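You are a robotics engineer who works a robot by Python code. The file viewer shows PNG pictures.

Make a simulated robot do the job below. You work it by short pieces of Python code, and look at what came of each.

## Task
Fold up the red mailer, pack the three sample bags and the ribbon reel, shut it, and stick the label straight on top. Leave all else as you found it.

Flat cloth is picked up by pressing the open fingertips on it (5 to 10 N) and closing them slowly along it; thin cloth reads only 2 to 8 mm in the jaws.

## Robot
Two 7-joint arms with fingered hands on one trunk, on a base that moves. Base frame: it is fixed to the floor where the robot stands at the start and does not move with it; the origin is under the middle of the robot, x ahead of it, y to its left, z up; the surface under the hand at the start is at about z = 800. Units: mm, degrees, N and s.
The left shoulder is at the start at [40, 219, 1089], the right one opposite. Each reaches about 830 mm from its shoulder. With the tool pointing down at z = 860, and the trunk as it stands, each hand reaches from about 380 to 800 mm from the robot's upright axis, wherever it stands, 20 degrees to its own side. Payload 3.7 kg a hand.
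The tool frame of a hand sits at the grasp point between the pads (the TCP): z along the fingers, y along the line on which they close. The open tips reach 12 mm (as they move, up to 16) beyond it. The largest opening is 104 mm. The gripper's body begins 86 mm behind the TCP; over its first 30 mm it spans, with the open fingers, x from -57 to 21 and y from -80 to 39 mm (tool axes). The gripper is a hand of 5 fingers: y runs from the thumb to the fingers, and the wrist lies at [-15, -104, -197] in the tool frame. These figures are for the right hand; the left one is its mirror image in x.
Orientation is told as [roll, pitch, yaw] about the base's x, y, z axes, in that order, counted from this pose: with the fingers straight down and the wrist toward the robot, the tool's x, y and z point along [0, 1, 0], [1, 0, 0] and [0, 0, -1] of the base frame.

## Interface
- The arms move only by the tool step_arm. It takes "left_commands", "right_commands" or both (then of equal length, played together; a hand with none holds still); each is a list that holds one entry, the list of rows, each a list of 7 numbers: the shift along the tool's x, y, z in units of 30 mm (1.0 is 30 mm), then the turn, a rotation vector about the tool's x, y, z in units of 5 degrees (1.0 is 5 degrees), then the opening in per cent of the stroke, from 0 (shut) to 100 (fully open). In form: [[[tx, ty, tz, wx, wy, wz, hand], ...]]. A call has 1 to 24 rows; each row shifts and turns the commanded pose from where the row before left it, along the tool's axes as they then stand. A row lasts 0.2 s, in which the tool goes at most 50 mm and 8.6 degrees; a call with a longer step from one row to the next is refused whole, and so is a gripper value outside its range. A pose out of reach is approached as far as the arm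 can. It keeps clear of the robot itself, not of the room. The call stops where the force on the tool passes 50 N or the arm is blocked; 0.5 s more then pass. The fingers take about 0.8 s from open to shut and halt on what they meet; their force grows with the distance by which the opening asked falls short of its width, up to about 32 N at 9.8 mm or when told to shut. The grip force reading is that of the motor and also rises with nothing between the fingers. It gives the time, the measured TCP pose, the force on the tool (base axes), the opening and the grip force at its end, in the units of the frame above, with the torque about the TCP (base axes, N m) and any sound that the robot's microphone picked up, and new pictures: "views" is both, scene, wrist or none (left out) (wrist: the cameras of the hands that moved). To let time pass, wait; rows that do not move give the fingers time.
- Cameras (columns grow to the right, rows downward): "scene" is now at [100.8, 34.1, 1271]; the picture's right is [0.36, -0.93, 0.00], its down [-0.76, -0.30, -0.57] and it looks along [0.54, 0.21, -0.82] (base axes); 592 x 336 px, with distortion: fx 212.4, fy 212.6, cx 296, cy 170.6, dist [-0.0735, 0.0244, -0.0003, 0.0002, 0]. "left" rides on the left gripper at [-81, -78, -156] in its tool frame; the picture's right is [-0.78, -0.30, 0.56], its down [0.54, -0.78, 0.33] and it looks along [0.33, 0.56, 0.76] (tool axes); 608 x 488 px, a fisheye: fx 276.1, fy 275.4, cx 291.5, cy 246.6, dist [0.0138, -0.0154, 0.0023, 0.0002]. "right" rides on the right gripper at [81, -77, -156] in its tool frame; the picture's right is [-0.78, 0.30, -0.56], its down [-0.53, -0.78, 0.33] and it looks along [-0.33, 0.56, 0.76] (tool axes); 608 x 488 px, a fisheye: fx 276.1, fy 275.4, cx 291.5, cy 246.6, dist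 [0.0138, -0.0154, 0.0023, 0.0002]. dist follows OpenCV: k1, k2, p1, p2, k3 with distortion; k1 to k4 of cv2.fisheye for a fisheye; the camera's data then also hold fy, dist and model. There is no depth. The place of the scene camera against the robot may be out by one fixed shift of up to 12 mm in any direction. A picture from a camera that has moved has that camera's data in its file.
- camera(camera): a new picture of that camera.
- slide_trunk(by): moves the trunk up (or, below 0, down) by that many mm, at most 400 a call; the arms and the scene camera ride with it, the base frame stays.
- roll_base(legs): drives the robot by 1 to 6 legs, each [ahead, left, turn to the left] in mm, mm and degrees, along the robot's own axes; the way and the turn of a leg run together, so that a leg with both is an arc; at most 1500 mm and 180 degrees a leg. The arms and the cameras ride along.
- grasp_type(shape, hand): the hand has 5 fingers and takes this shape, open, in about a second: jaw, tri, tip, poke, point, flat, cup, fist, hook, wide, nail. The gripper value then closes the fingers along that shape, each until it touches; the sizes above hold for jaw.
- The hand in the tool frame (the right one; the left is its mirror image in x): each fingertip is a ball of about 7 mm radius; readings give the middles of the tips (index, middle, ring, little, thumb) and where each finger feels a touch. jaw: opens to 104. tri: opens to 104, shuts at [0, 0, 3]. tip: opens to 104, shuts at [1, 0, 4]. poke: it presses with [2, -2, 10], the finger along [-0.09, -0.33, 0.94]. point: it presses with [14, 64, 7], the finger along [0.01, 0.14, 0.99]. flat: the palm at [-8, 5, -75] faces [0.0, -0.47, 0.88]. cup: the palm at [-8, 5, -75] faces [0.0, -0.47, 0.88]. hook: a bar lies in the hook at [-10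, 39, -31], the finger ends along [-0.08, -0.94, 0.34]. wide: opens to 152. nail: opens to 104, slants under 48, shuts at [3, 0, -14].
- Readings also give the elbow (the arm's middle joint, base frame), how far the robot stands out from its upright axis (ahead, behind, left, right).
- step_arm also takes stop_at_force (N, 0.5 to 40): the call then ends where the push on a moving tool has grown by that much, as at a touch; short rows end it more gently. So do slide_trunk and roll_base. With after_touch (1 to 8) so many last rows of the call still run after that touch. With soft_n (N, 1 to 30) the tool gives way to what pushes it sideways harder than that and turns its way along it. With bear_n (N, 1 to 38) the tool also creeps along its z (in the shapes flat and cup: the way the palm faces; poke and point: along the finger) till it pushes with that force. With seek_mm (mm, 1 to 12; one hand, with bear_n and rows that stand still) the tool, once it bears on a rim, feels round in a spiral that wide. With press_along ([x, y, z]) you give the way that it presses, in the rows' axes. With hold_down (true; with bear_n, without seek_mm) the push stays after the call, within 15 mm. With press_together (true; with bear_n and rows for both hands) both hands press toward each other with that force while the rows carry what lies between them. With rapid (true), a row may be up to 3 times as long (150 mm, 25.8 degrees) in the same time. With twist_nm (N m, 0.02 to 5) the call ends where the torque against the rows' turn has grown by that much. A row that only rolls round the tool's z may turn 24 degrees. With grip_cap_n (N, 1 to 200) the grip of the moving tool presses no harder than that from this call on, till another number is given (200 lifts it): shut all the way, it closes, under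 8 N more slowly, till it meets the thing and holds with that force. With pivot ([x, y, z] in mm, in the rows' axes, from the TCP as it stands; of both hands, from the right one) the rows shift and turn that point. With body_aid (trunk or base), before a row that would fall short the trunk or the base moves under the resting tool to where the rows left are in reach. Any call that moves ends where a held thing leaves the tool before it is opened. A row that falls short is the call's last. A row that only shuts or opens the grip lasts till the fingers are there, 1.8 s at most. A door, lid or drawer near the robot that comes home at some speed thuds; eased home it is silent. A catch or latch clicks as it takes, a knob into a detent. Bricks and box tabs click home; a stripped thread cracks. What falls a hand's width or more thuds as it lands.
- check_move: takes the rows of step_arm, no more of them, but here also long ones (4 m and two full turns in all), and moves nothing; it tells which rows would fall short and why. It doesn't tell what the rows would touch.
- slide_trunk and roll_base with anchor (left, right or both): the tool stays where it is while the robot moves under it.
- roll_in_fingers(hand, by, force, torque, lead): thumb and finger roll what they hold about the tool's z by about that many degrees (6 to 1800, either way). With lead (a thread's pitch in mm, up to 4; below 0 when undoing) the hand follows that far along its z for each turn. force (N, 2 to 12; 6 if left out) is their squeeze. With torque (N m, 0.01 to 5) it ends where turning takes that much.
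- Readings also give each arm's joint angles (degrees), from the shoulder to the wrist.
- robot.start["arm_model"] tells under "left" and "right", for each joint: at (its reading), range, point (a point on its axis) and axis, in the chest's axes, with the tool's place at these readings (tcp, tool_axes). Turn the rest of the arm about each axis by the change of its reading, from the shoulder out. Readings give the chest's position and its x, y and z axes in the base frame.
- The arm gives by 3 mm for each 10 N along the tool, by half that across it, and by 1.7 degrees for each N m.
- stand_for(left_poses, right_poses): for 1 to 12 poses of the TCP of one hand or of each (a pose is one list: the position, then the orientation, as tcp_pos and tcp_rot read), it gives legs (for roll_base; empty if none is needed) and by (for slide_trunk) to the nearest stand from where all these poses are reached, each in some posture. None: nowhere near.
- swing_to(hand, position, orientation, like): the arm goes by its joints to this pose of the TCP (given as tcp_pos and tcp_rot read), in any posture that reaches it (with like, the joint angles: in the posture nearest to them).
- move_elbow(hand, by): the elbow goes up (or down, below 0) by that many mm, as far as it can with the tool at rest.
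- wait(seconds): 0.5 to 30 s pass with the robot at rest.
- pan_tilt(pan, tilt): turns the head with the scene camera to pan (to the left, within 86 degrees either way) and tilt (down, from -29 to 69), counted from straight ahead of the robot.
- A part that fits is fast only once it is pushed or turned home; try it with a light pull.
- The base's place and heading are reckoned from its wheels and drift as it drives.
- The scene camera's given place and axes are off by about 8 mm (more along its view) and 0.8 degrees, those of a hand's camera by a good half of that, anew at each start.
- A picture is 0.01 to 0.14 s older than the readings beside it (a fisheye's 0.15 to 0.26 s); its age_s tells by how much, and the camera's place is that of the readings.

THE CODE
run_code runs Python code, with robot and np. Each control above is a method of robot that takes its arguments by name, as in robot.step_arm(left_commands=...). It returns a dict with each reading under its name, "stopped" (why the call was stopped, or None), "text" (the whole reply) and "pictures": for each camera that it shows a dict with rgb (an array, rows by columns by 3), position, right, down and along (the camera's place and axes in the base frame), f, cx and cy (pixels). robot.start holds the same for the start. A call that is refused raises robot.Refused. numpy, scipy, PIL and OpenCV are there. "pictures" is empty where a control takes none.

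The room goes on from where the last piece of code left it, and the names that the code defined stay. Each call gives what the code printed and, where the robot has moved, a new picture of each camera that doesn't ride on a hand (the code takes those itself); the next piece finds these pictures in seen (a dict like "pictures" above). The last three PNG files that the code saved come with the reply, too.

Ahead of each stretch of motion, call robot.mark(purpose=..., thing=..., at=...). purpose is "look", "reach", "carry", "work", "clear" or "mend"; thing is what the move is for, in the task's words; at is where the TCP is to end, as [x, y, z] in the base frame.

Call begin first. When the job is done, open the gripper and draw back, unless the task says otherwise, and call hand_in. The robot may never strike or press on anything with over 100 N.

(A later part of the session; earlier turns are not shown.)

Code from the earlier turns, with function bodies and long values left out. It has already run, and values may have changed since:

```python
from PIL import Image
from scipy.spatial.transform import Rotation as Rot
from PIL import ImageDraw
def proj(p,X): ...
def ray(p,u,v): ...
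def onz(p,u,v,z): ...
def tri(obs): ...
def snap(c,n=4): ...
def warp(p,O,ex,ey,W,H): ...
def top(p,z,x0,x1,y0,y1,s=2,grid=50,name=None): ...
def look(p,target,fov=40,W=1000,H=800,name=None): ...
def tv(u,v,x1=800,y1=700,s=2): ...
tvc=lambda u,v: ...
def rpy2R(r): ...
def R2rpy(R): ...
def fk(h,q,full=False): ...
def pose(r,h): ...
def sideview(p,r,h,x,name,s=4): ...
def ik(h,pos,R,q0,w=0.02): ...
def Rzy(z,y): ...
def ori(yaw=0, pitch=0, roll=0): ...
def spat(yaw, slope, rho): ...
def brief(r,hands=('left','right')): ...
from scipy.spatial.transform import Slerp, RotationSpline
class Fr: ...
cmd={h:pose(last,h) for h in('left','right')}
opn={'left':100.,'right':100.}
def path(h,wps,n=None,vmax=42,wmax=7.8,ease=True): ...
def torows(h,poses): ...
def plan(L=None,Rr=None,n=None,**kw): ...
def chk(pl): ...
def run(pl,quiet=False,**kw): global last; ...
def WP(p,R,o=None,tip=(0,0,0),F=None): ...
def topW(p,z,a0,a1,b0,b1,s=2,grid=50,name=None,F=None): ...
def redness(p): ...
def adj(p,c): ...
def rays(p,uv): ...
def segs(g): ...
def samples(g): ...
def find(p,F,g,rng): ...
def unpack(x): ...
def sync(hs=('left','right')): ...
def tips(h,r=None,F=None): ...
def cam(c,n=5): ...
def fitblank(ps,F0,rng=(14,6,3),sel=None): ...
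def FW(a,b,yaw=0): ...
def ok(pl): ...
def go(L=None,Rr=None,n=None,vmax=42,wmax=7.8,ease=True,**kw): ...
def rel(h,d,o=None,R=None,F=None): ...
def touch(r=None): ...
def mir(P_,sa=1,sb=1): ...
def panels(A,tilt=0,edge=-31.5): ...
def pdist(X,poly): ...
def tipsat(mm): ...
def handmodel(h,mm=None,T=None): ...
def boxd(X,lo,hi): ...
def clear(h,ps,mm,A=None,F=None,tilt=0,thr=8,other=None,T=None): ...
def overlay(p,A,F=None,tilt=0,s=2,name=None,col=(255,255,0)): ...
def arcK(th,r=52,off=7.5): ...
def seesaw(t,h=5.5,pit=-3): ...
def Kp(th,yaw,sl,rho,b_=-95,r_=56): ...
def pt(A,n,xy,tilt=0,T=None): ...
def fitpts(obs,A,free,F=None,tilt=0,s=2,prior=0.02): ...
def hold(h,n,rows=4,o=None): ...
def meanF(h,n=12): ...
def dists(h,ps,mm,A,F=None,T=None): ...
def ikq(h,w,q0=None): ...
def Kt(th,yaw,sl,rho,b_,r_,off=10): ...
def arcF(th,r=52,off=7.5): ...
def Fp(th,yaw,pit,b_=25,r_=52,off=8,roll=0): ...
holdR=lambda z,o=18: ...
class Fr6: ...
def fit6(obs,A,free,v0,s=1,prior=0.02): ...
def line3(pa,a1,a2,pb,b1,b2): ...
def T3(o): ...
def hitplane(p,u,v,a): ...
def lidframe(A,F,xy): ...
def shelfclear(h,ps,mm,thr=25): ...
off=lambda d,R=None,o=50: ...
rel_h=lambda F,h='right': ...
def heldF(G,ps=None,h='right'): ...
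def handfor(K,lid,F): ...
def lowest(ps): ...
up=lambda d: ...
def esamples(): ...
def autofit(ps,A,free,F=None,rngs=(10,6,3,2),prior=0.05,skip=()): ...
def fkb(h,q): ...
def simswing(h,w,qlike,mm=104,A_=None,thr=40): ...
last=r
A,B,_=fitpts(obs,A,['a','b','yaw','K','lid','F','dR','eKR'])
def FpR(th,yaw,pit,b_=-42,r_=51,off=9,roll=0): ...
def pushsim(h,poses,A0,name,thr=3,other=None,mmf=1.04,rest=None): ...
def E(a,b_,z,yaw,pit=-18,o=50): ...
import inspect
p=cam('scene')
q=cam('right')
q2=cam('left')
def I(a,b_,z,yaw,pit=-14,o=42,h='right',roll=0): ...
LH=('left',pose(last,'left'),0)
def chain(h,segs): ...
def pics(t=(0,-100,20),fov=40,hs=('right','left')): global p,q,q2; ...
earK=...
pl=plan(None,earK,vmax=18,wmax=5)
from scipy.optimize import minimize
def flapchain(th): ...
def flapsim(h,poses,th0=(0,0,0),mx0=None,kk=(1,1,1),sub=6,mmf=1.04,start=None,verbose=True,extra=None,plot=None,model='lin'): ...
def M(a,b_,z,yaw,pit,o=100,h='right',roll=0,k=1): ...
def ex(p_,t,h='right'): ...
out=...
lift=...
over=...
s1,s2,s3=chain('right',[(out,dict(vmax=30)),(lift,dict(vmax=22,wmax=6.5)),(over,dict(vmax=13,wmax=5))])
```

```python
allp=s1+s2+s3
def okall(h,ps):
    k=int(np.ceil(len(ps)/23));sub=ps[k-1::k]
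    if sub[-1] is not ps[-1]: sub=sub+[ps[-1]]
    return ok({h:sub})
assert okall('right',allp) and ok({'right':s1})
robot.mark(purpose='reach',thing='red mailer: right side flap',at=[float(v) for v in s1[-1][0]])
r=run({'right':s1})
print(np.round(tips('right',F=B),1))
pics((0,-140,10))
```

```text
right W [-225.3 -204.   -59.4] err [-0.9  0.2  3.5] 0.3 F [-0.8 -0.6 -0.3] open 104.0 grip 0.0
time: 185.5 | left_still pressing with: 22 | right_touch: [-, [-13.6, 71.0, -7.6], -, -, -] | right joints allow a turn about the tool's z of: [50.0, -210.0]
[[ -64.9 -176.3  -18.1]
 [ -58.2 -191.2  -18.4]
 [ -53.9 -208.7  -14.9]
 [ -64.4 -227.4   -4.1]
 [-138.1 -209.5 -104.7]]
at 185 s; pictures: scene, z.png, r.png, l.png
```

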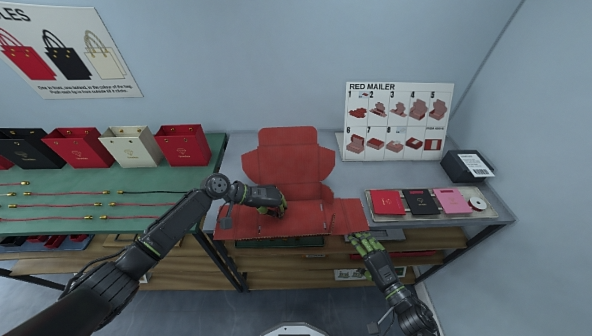

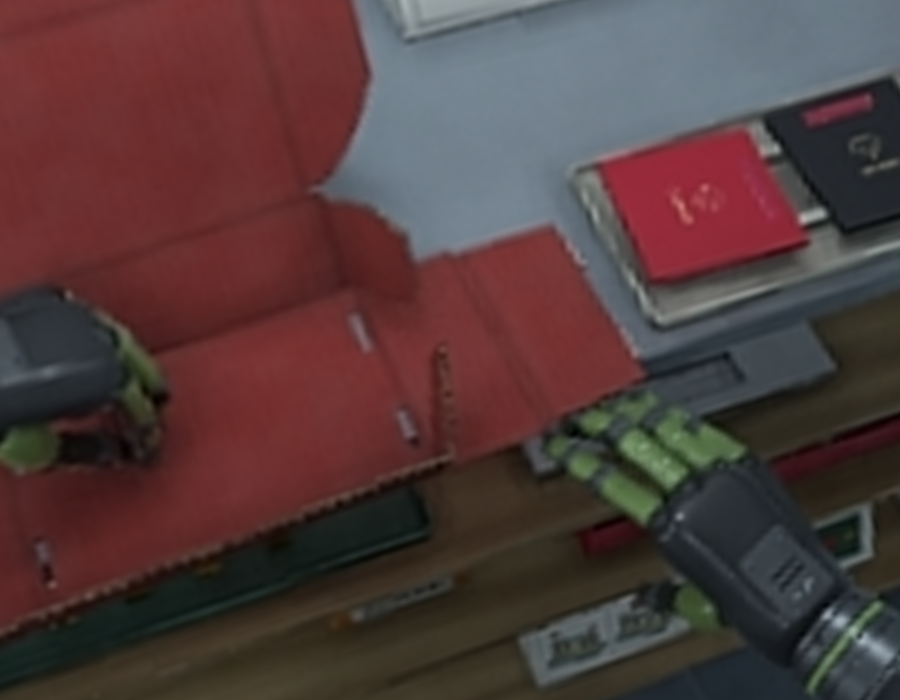

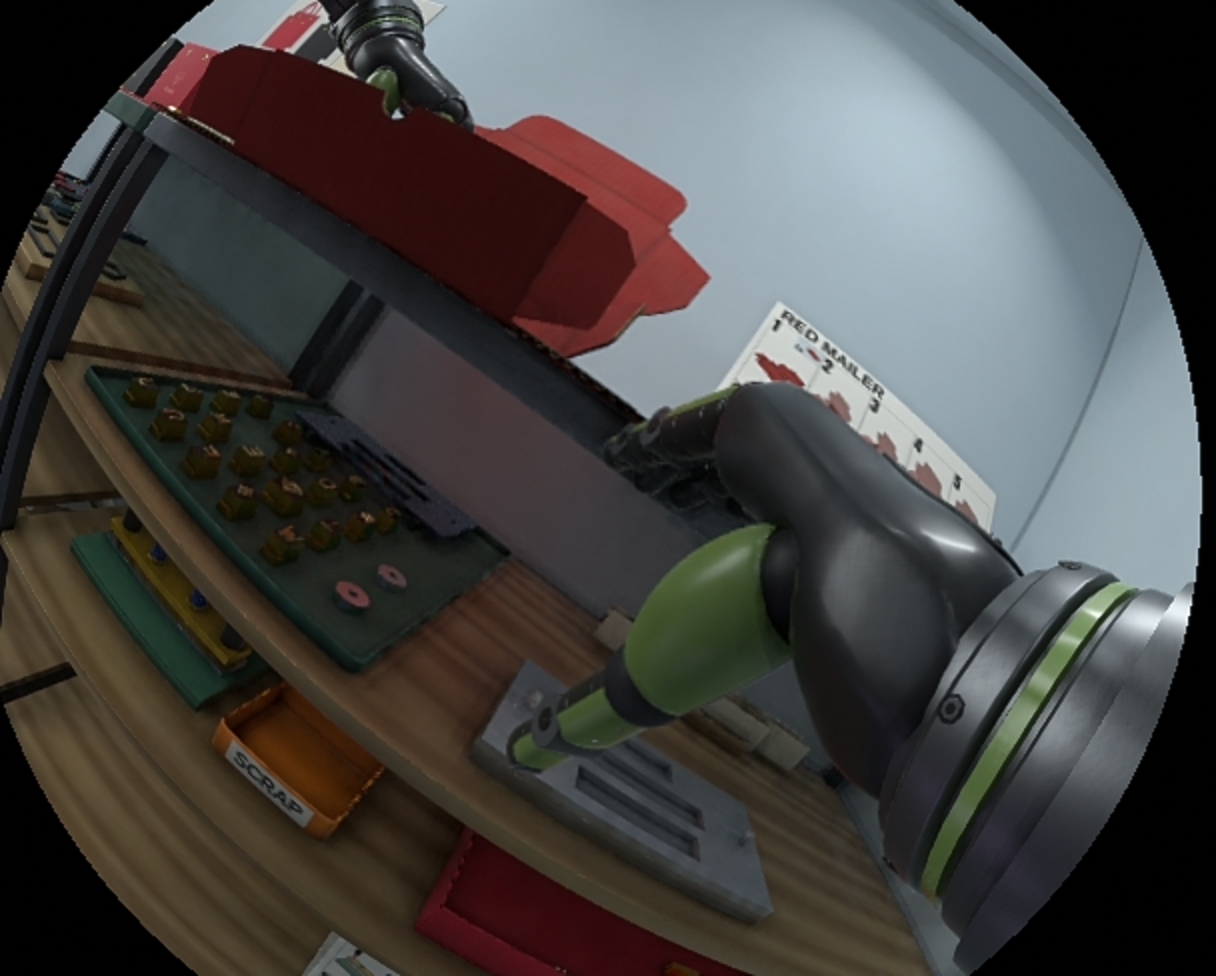

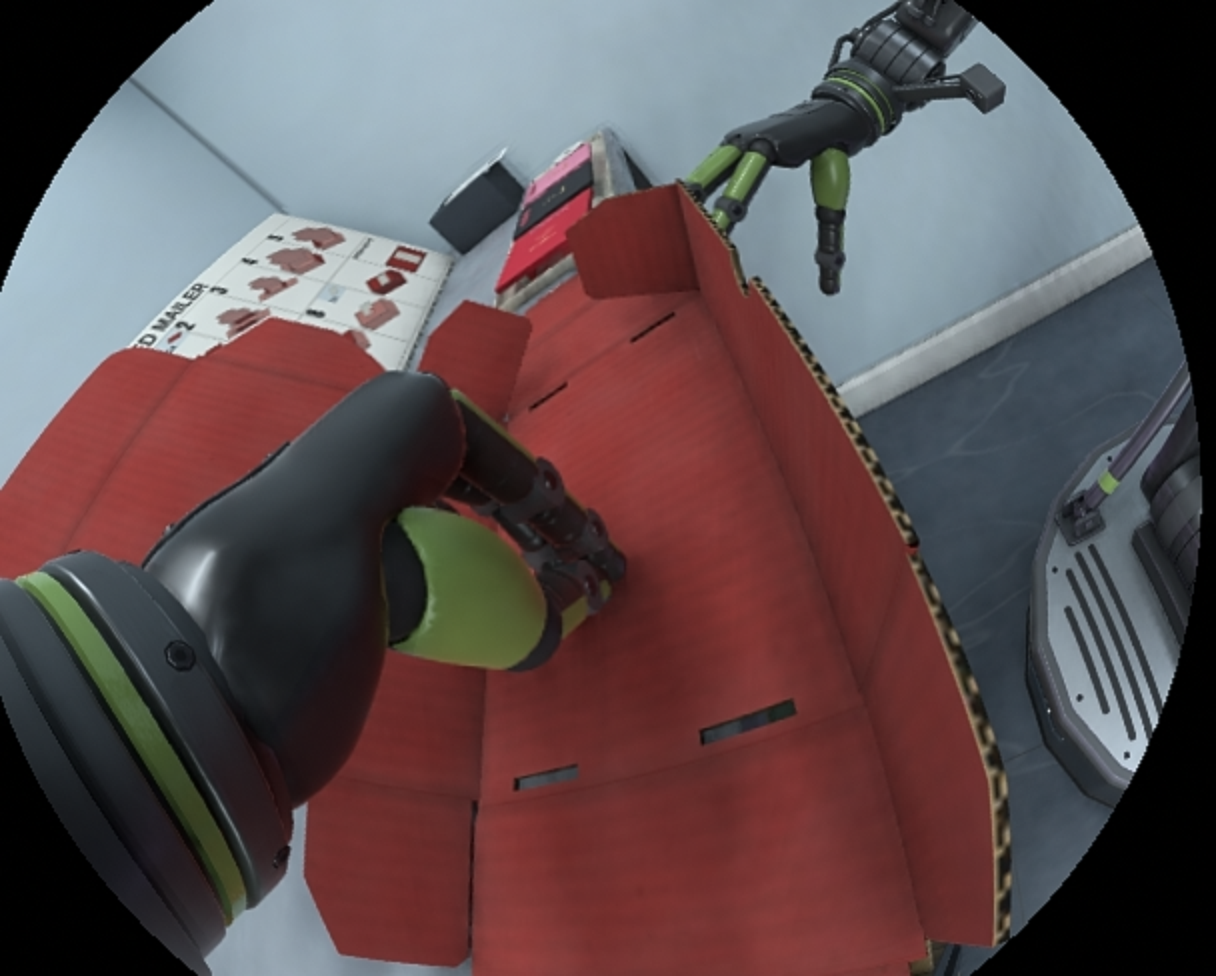

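```python
im=overlay(q2,A,B,s=3);im.crop((500,150,1400,850)).save('a.png')
im=overlay(q,A,B,s=3);im.crop((300,50,1200,750)).save('b.png')
im=overlay(p,A,B,s=5);im.crop((1150,560,2050,1260)).save('c.png')
```

```text
at 185 s; pictures: a.png, b.png, c.png
```

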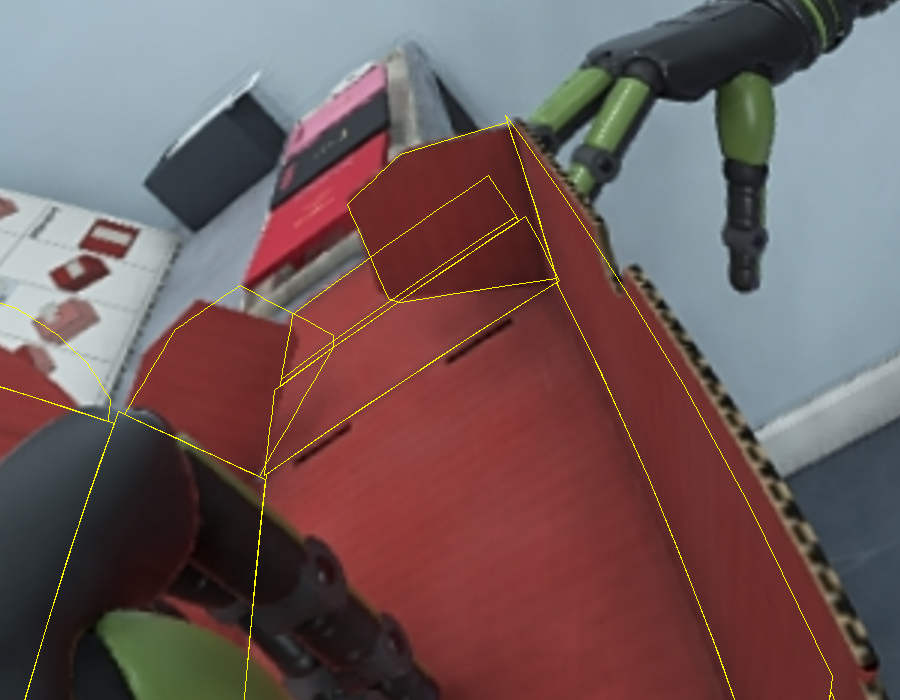

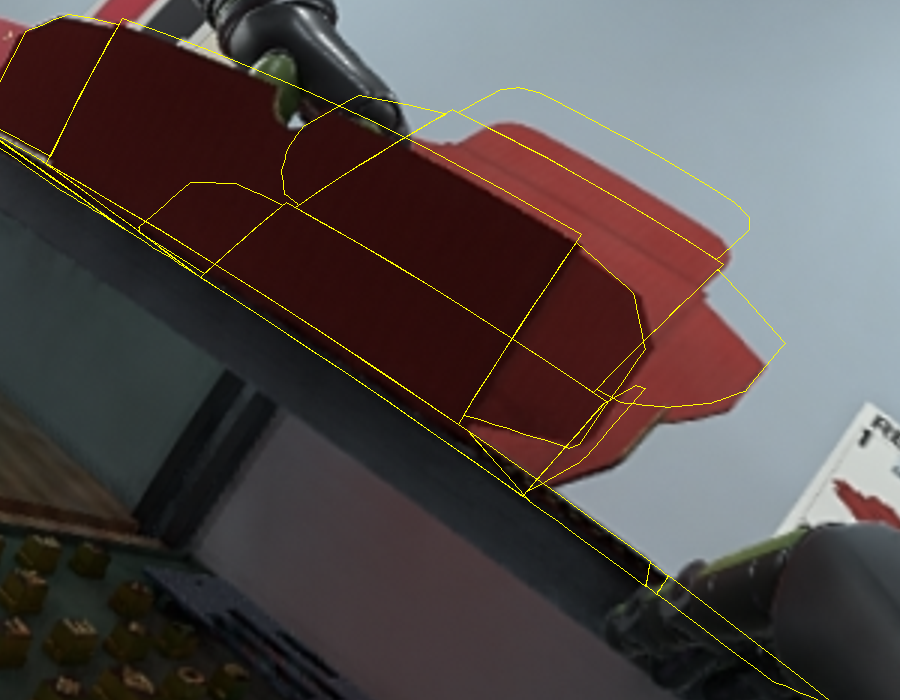

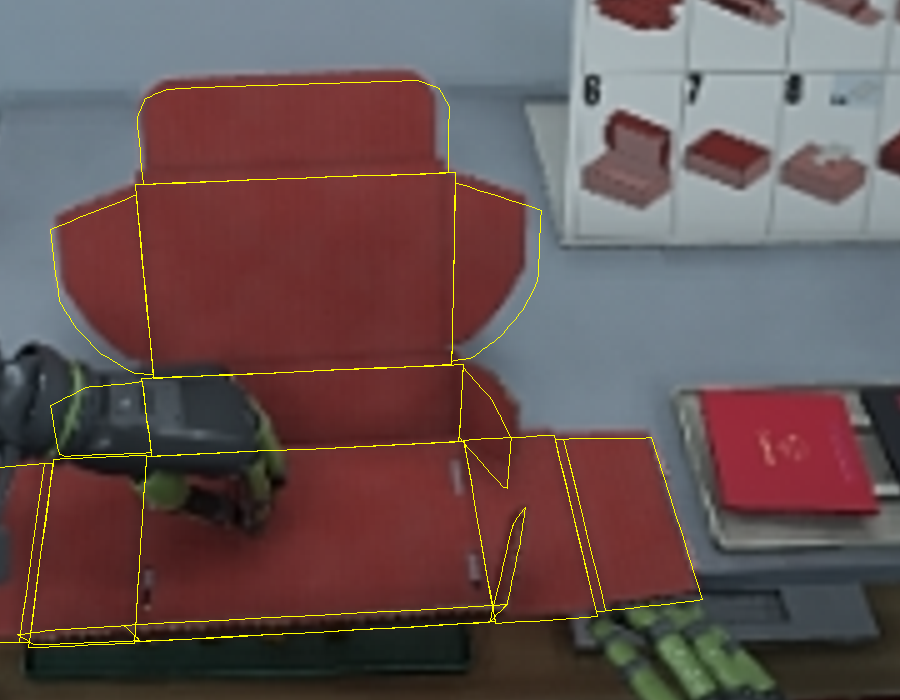

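```python
obs=[(q2,'eKR',(111.5,-167),466,300),(q2,'eKR',(124.5,-142),428,338),(q2,'eKR',(72,-167),529,318),(q,'dR',(233,-152),710,278),(q,'lid',(259,-97.5),668,231),
 (p,'dR',(233,-152),(1150+526)*.4,(560+196)*.4),(p,'lid',(259,-97.5),(1150+444)*.4,(560+159)*.4),(p,'dL',(233,152),(1150+57)*.4,(560+217)*.4),(p,'K',(129.5,-105),(1150+459)*.4,(560+353)*.4)]
A2,_,_=fitpts(obs,A,['K','lid','eKR'])
im=overlay(q2,A2,B,s=3);im.crop((500,150,1400,850)).save('a.png')
im=overlay(q,A2,B,s=3);im.crop((300,50,1200,750)).save('b.png')
im=overlay(p,A2,B,s=5);im.crop((1150,560,2050,1260)).save('c.png')
```

```text
{'K': 58.2, 'lid': -0.3, 'eKR': 75.4} res [2.3 0.8 1.5 1.6 1.6 1.1 0.8 0.1 0.2]
at 185 s; pictures: a.png, b.png, c.png
```

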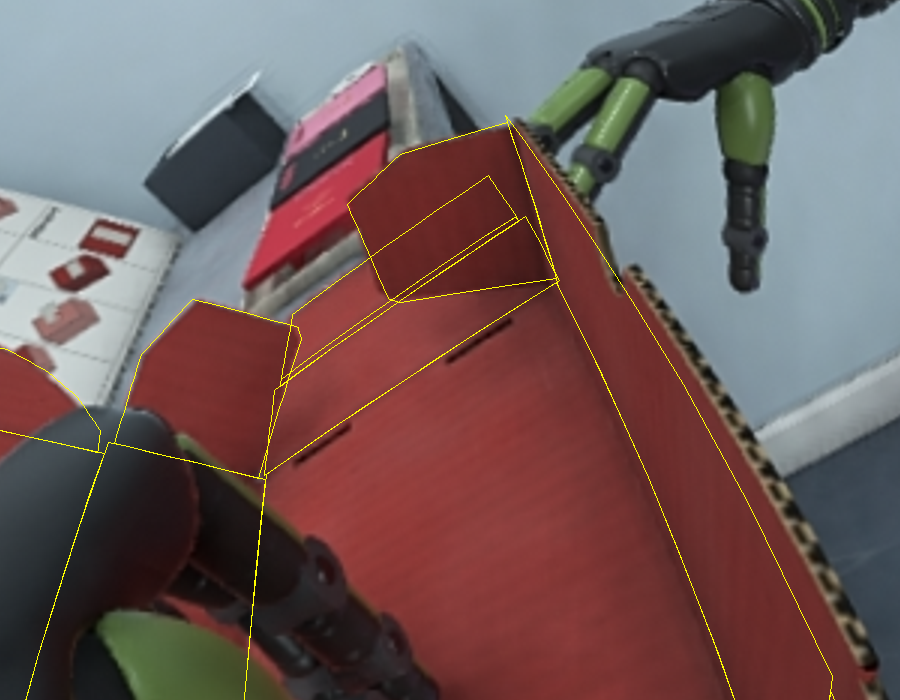

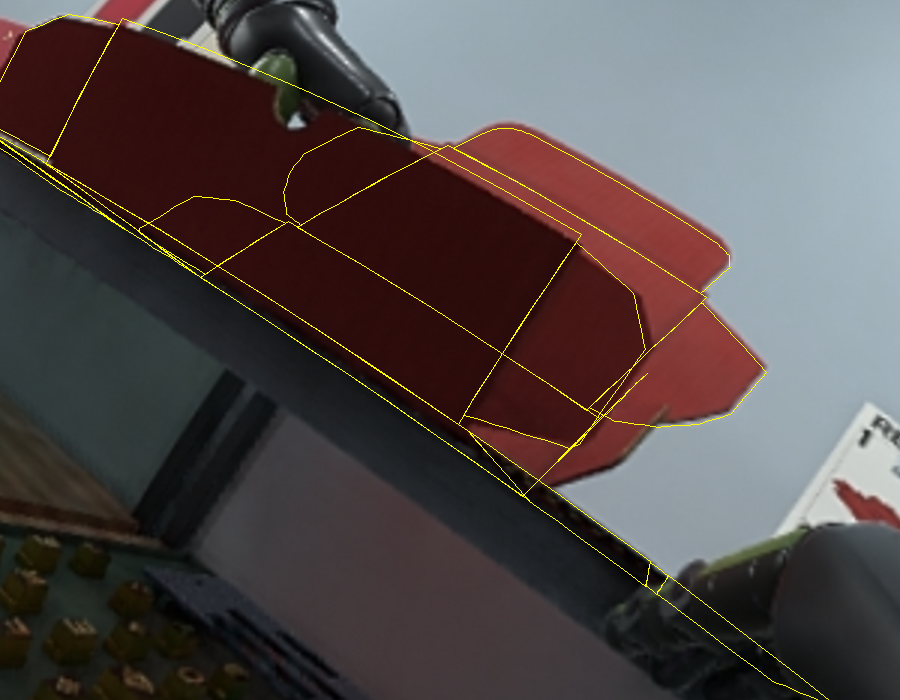

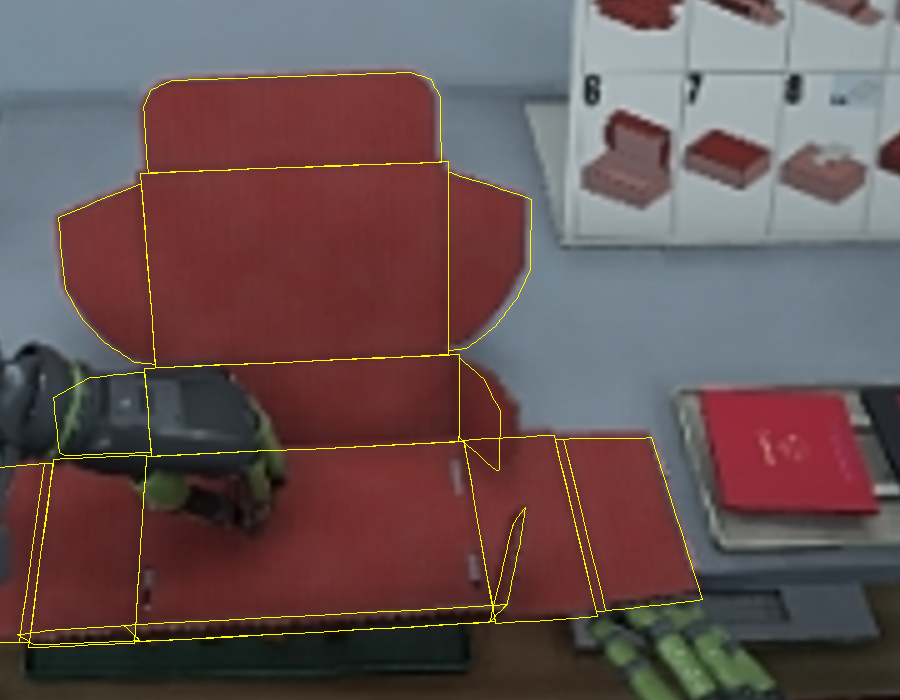

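```python
A.update(K=58,lid=0,eKR=62)
lift=[M(-55,-193,8,22,-48,100),M(-50,-190,40,34,-48,85),M(-38,-178,67,52,-48,62),M(-22,-158,83,72,-48,48),M(-9,-132,87,86,-48,43),M(-4,-118,87,90,-47,42)]
s2,=chain('right',[(lift,dict(vmax=22,wmax=6.5))]);print(len(s2))
assert ok({'right':s2})
flapsim('right',s2,extra=ex)
robot.mark(purpose='work',thing='red mailer: right side flap',at=[float(v) for v in s2[-1][0]])
r=run({'right':s2})
print(np.round(tips('right',F=B),1))
pics((0,-110,40))
```

```text
16
o4 s2 i2 tip(241,13) pen0.0 [] | table:ring 8
o13 s4 i3 tip(235,38) pen0.0 ['mid/i'] | 
o24 s4 i2 tip(226,60) pen0.1 ['idx/i'] | 
o33 s8 i5 tip(211,83) pen0.1 ['idx/i'] | 
o37 s12 i9 tip(197,96) pen0.1 ['idx/i'] | 
o40 s14 i12 tip(186,103) pen0.1 ['idx/i'] | 
o43 s16 i13 tip(178,108) pen0.0 ['idx/i'] | 
o46 s16 i13 tip(172,111) pen0.1 ['idx/i'] | 
o49 s17 i13 tip(165,115) pen0.1 ['idx/i'] | 
o50 s19 i15 tip(157,117) pen0.1 ['idx/i'] | 
o52 s21 i17 tip(150,118) pen0.1 ['idx/i'] | 
o54 s22 i18 tip(142,120) pen0.1 ['idx/i'] | 
o57 s24 i20 tip(131,121) pen0.2 ['idx/i'] | 
o62 s26 i21 tip(117,121) pen0.2 ['idx/i'] | 
o69 s28 i23 tip(98,119) pen0.2 ['mid/i'] | 
o72 s33 i27 tip(85,113) pen0.2 ['mid/i'] | 
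right W [-140.7 -146.3   73.1] err [-0.3 -0.4  3.8] 0.4 F [-5.3 -3.8  2.1] open 43.7 grip 0.0
time: 189.1 | left_still pressing with: 22 | right_touch: [-, [-15.9, 44.6, -5.3], [-24.1, 28.3, 6.6], -, -] | right joints allow a turn about the tool's z of: [70.0, -270.0]
[[ -21.1 -118.4   92.3]
 [  -4.6 -118.4   91.5]
 [  12.7 -122.5   93. ]
 [  26.5 -128.1  104.8]
 [ -15.  -159.2   48.6]]
at 189 s; pictures: scene, z.png, r.png, l.png
```

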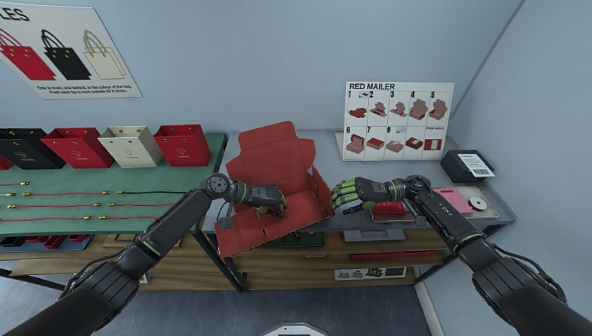

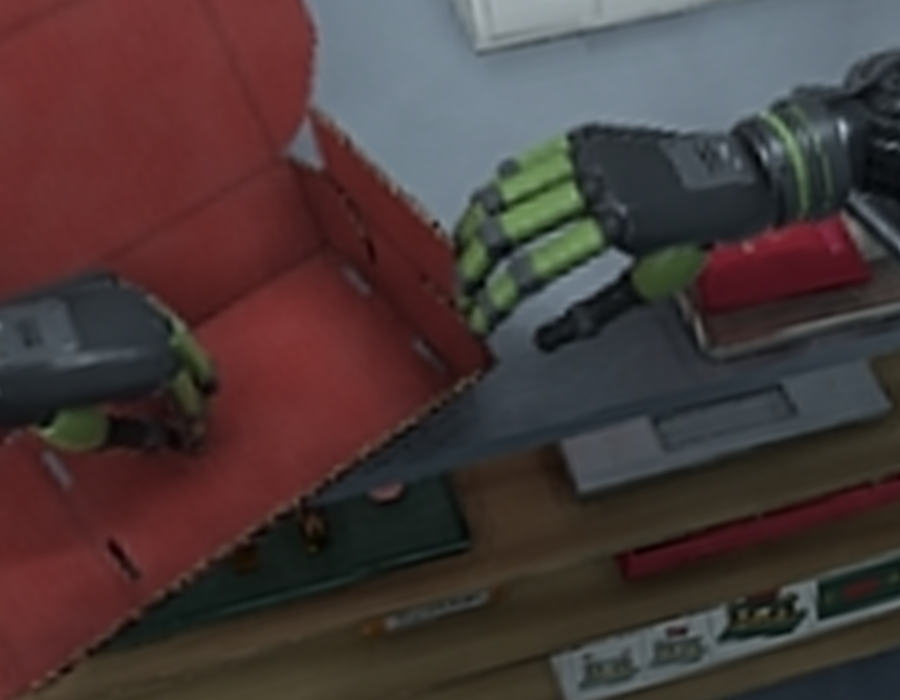

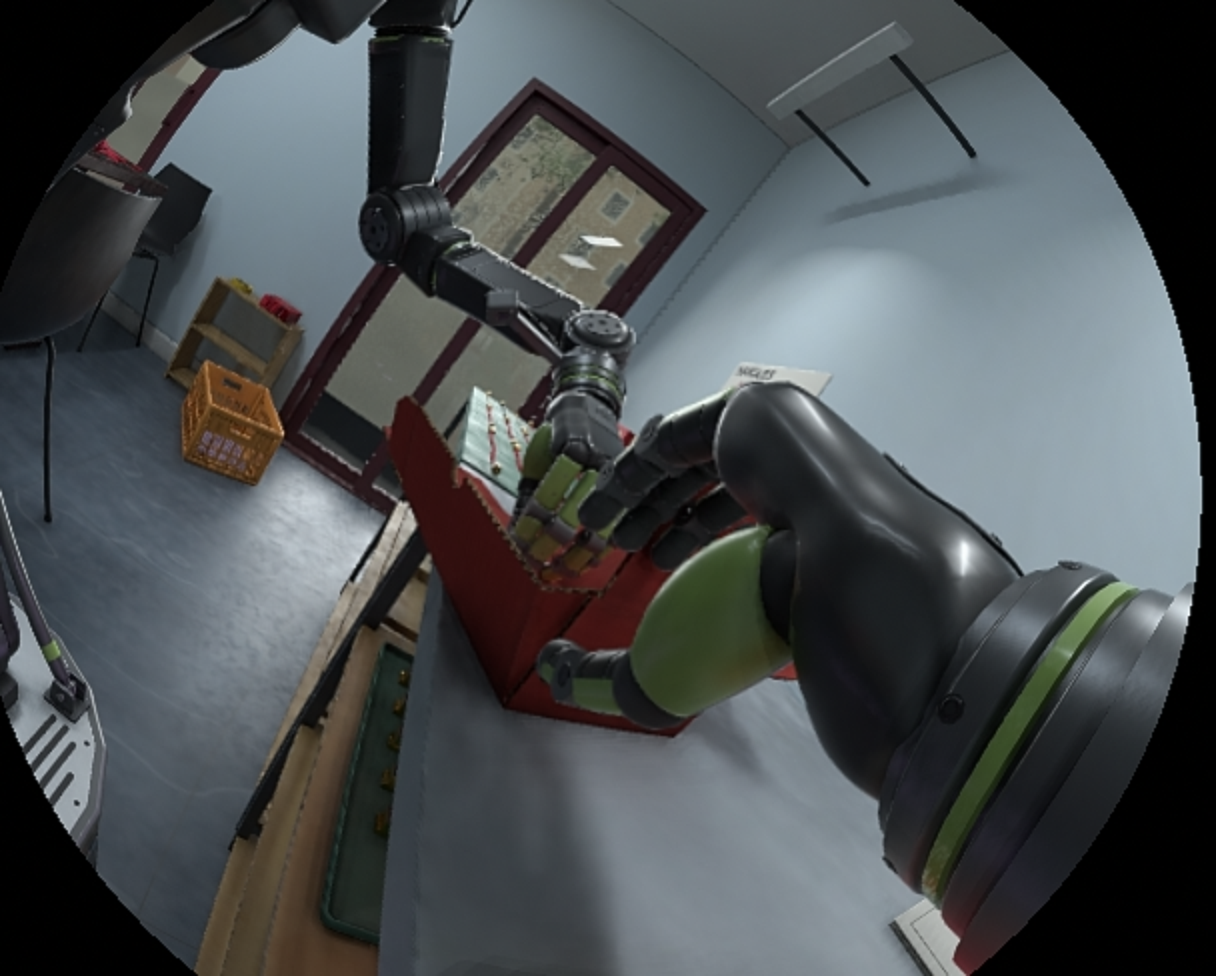

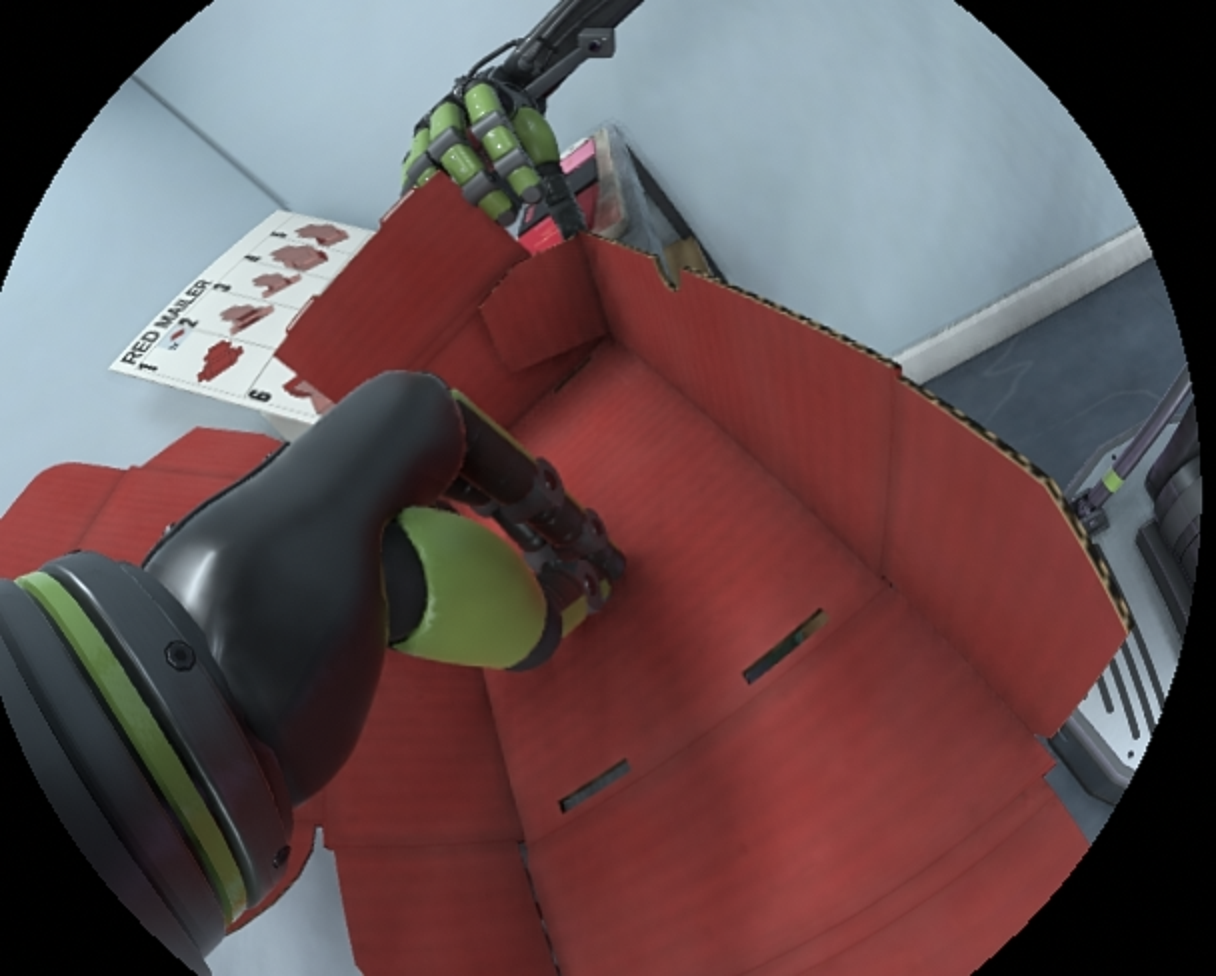

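```python
obs=[(q2,'base',(35,101.5),594,786),(q2,'base',(-35,101.5),787,646),(q2,'base',(-66.5,-105),611,339),(q2,'F',(-129.5,-105),583,233),(q2,'F',(-129.5,105),900,368),
 (q2,'iR',(-61,-239),442,172),(q2,'iR',(61,-239),274,356),(q2,'eFR',(-72,-167),515,368),(q2,'eFR',(-111.5,-167),480,308),(q2,'eFL',(-111.5,167),1130,630),(q2,'oL',(-67.5,171.5),1055,768),
 (q,'base',(-66.5,-108.5),503,708),(q,'base',(66.5,-108.5),676,737),(q2,'dR',(233,-152),197,428)]
B0=B
A2,B2,_=fitpts(obs,dict(A,oR=80,sR=5,iR=5,eFR=88,eKR=88),['a','b','yaw','F','K','oR','sR','eFR'],F=FW(-118,-3,22))
im=overlay(q2,A2,B2,s=2,name='a.png')
im=overlay(q,A2,B2,s=2,name='b.png')
im=overlay(p,A2,B2,s=5);im.crop((1000,560,2050,1360)).save('c.png')
print(last['text'])
```

```text
{'a': -109.7, 'b': -3.2, 'yaw': 22.0, 'F': 66.3, 'K': 58.6, 'oR': 80.3, 'sR': 19.4, 'eFR': 97.7} res [1.  1.3 2.2 2.9 3.1 0.6 0.5 4.2 1.4 0.3 2.7 4.7 4.2 0.9]
time: 189.1
left_tcp_pos: [314.0, 523.2, 812.8]
left_tcp_rot: [0.7, -15.9, -74.7]
left_ft_force: [7.0, 2.9, 20.9]
left_still pressing with: 22
left_ft_torque: [-0.14, -0.04, 0.04]
left_opening: 0.0
left_grip_force: 31.5
left_shape: jaw
left_fingertips: [[-7.0, 4.7, 4.9], [7.9, 0.8, 2.1], [27.4, 4.1, -0.7], [42.8, 6.2, -11.4], [-0.9, 0.9, -0.7]]
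left_joint angles: [31.1, 26.1, -41.4, 82.0, 81.9, -58.2, -59.9]
left_elbow: [18.4, 796.7, 981.2]
right_tcp_pos: [310.8, 335.8, 876.3]
right_tcp_rot: [-0.4, -47.2, 98.2]
right_ft_force: [-4.9, -4.3, 2.1]
right_ft_torque: [0.14, -0.19, 0.03]
right_opening: 43.7
right_grip_force: 0.0
right_shape: jaw
right_fingertips: [[5.7, 29.5, 3.5], [-10.8, 28.8, 4.1], [-28.0, 27.0, 0.1], [-41.9, 31.8, -12.0], [0.0, -30.3, 3.3]]
right_touch: [-, [-15.9, 44.6, -5.3], [-24.1, 28.3, 6.6], -, -]
right_joint angles: [32.3, 33.8, -35.5, 61.8, -49.7, 82.5, 79.4]
right_elbow: [74.9, 71.2, 1003.2]
right joints allow a turn about the tool's z of: [70.0, -270.0]
trunk travel left (down, up): [-460.0, 11.0]
robot x, y, heading: [-152.7, 432.3, 4.8]
stands out: [536.0, 299.0, 424.0, 462.0]
chest position: [-153.0, 434.3, 1222.1]
chest axes: [[0.9964, 0.0843, -0.0003], [-0.0843, 0.9964, 0.001], [0.0003, -0.001, 1.0]]
head pan, tilt: [0.0, 48.0]
at 189 s; pictures: a.png, b.png, c.png
```

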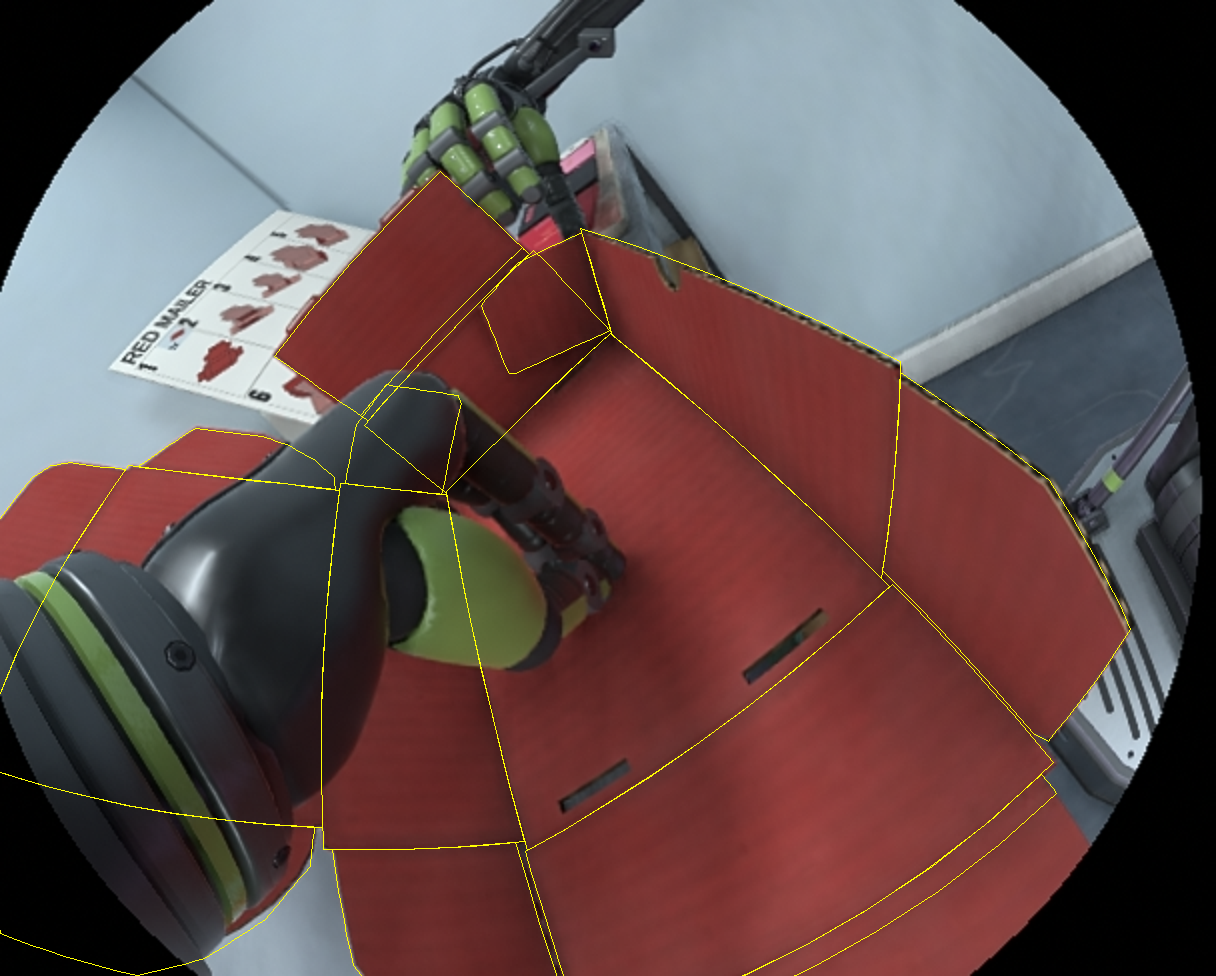

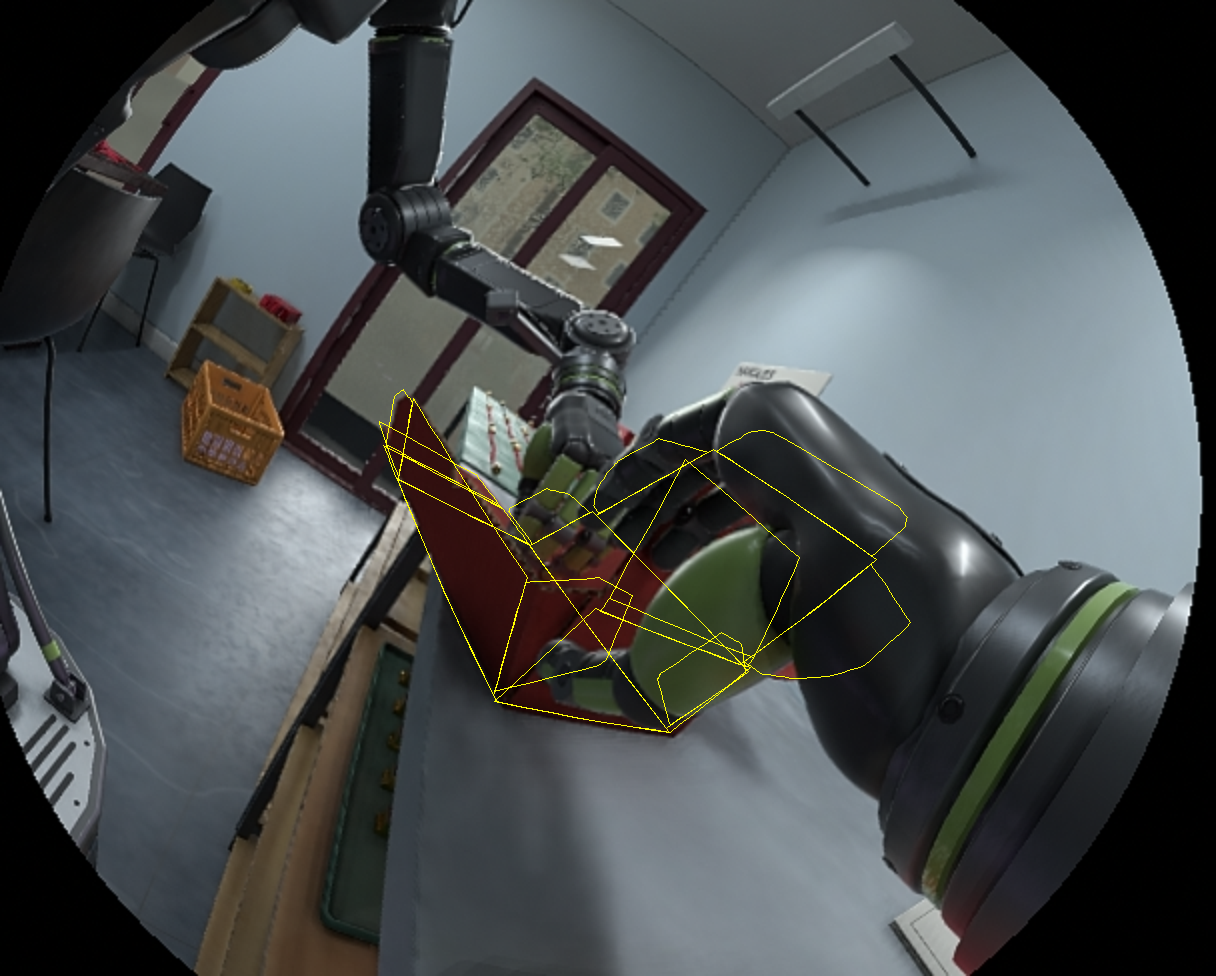

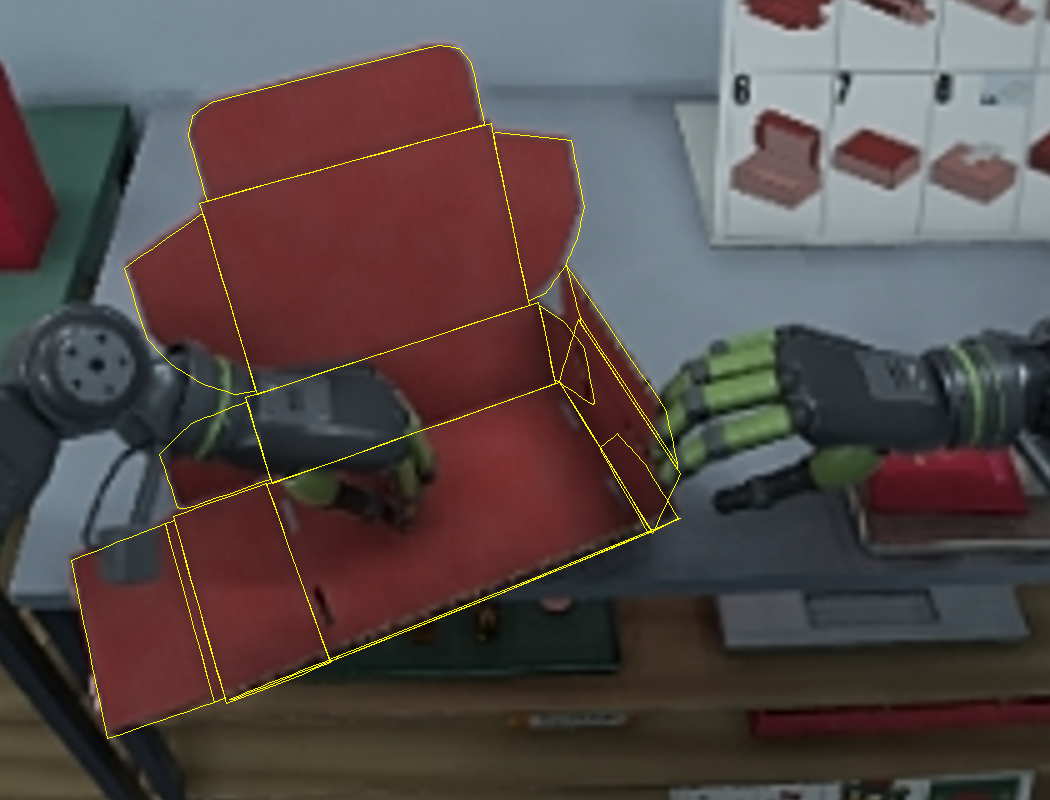

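```python
B=B2;A.update(A2);A.update(eFR=92,eKR=85);sync(('right',))
src=inspect.getsource(handmodel).replace("cap(n+'P',m,pip,10,9,6);cap(n,pip,T[i],8.5,6.8,7)","dip=m+0.8*c+o*0.28*np.sqrt(max(L_**2-l*l,4));cap(n+'P',m,pip,10,9,6);cap(n,pip,dip,8.5,8,5);cap(n,dip,T[i],7.6,6.8,4)")
exec(src)
print(np.round(tips('right',F=B),1));print(np.round(tips('left',F=B),1))
print(clear('right',cmd['right'],43.7,A,thr=8,other=LH))
def reach1(h,w):
    t=robot.check_move(**{h+'_commands':[torows(h,[w])]})['text'];return t.startswith('every row is in reach')
for (a_,b_,z_,pit) in [(-72,-125,95,-47),(-72,-125,95,-38),(-15,-112,88,-44),(-15,-112,88,-36),(-10,-70,66,-28),(-6,-71,45,-15),(-4,-93,29,0)]:
    print((a_,b_,z_,pit),{roll:[y for y in (70,75,80,85,90,95,100) if reach1('right',M(a_,b_,z_,y,pit,42,roll=roll))] for roll in (-15,0,15)})
```

```text
[[ -80.1  -97.9   92.3]
 [ -64.6 -103.6   91.5]
 [ -49.9 -113.4   93. ]
 [ -38.8 -123.4  104.8]
 [ -88.5 -138.2   48.6]]
[[ 0.1 38.7  6.1]
 [15.6 39.9  7.9]
 [34.1 33.4 11.7]
 [49.2 31.  22.8]
 [ 7.2 42.5 10.5]]
iR:ring -7
(-72, -125, 95, -47) {-15: [70, 75, 80, 85, 90, 95, 100], 0: [70, 75, 80, 85, 90], 15: [70, 75]}
(-72, -125, 95, -38) {-15: [70, 75, 80, 85, 90, 95, 100], 0: [70, 75, 80, 85, 90, 95], 15: [70, 75, 80, 85]}
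(-15, -112, 88, -44) {-15: [70, 75, 80, 85, 90], 0: [70, 75, 80], 15: []}
(-15, -112, 88, -36) {-15: [70, 75, 80, 85, 90, 95], 0: [70, 75, 80, 85], 15: [70]}
(-10, -70, 66, -28) {-15: [70, 75, 80, 85, 90, 95, 100], 0: [70, 75, 80, 85, 90], 15: [70, 75]}
(-6, -71, 45, -15) {-15: [70, 75, 80, 85, 90, 95, 100], 0: [70, 75, 80, 85, 90, 95, 100], 15: [70, 75, 80]}
(-4, -93, 29, 0) {-15: [70, 75, 80, 85, 90, 95, 100], 0: [70, 75, 80, 85, 90, 95, 100], 15: [70, 75, 80, 85]}
at 189 s; pictures: scene
```

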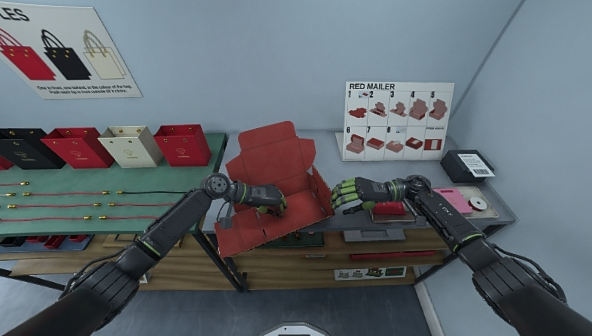

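```python
LH=('left',pose(last,'left'),0)
Ar=dict(A,oR=46,sR=10,iR=8,eFR=72,eKR=65)
toH=[M(-98,-110,98,66,-42,45),M(-72,-76,94,40,-20,60),M(-32,-58,56,14,6,72),M(-16,-54,24,4,16,72),M(5,-54,12,2,17,72)]
s1,=chain('right',[(toH,dict(vmax=26,wmax=7))]);print(len(s1),ok({'right':s1}))
for p_ in s1: print(np.round(B.inv(p_[0]+p_[1]@tipsat(p_[2]*1.04)[1])),np.round(B.inv(p_[0]+p_[1]@tipsat(p_[2]*1.04)[4])),clear('right',p_,p_[2]*1.04,Ar,thr=12,other=LH))
fin=(s1[-1][0]-[0,0,8],s1[-1][1],72)
pushsim('right',s1[-6:]+[fin],Ar,'F',other=LH,thr=8)
print(np.round(B.inv(fin[0]+tipsat(72*1.04)@fin[1].T),1))
```

```text
CHECK: right hand would fall short: row 15, 16, 17 (row 15: joint 5, 7 at its end (1 is at the shoulder); short by 5.0 mm and 3.0 degrees; another posture of the arm reaches the last pose; with body_aid the robot looks for a place from which the rows are in reach)
right fingertips at the last pose, as now bent (base frame): [[336.0, 446.0, 817.0], [344.0, 431.0, 817.0], [353.0, 417.0, 821.0], [366.0, 408.0, 832.0], [290.0, 413.0, 836.0]]
18 False
[ -76. -106.   93.] [-102. -142.   52.] 
[ -97. -110.   98.] [-125. -148.   57.] 
[ -97. -108.   98.] [-130. -147.   60.] 
[ -94. -102.   98.] [-133. -143.   62.] 
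[-90. -96.  98.] [-135. -136.   64.] 
[-84. -88.  97.] [-135. -129.   66.] 
[-77. -81.  95.] [-135. -121.   68.] 
[-71. -76.  94.] [-135. -114.   70.] 
[-65. -71.  90.] [-134. -107.   71.] 
[-59. -68.  85.] [-133. -100.   72.] 
[-52. -65.  79.] [-131.  -92.   72.] 
[-45. -63.  72.] [-128.  -85.   71.] 
[-39. -60.  64.] [-125.  -77.   69.] 
[-32. -58.  56.] [-120.  -69.   67.] 
[-26. -56.  44.] [-114.  -60.   62.] 
[-19. -54.  29.] [-106.  -52.   53.] F:thb 4
[ -5. -53.  17.] [-90. -47.  44.] base:mid 10, F:thb -7
[  5. -54.  12.] [-80. -46.  40.] table:mid 8, base:mid 5, F:thb -4
66 [] 66 [] 66 [] 66 [] 82*thb [] 94*thb [table:mid 8, base:mid 5] 96*thb [table:mid -0, base:mid -3]
[[  4.4 -37.2   5. ]
 [  5.  -54.    4. ]
 [  6.9 -70.4   8.1]
 [ 12.4 -85.7  23.7]
 [-80.  -46.   31.9]]
at 189 s; pictures: scene
```

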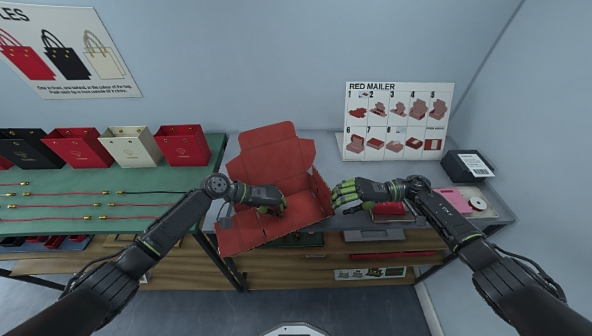

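```python
def mkH(yaw,pit,roll,o=72,a=0):
    return [M(-98,-110,98,66,-42,45),M(-72,-76,94,(66+yaw)/2+4,-22,60,roll=roll*.4),M(-34,-58,56,yaw+9,pit-10,o,roll=roll*.9),M(a-20,-54,24,yaw+2,pit-1,o,roll=roll),M(a,-54,12,yaw,pit,o,roll=roll)]
for yaw in (2,12,22,32):
    print(yaw,{pit:[roll for roll in(-10,0,10) if robot.check_move(right_commands=[torows('right',chain('right',[(mkH(yaw,pit,roll),dict(vmax=26,wmax=7))])[0])])['text'].startswith('every row')] for pit in (6,10,14,18)})
```

```text
2 {6: [], 10: [], 14: [], 18: []}
12 {6: [0, 10], 10: [0, 10], 14: [0, 10], 18: [10]}
22 {6: [-10, 0, 10], 10: [-10, 0, 10], 14: [-10, 0, 10], 18: [-10, 0, 10]}
32 {6: [-10, 0, 10], 10: [-10, 0, 10], 14: [-10, 0, 10], 18: [-10, 0, 10]}
at 189 s; pictures: scene
```

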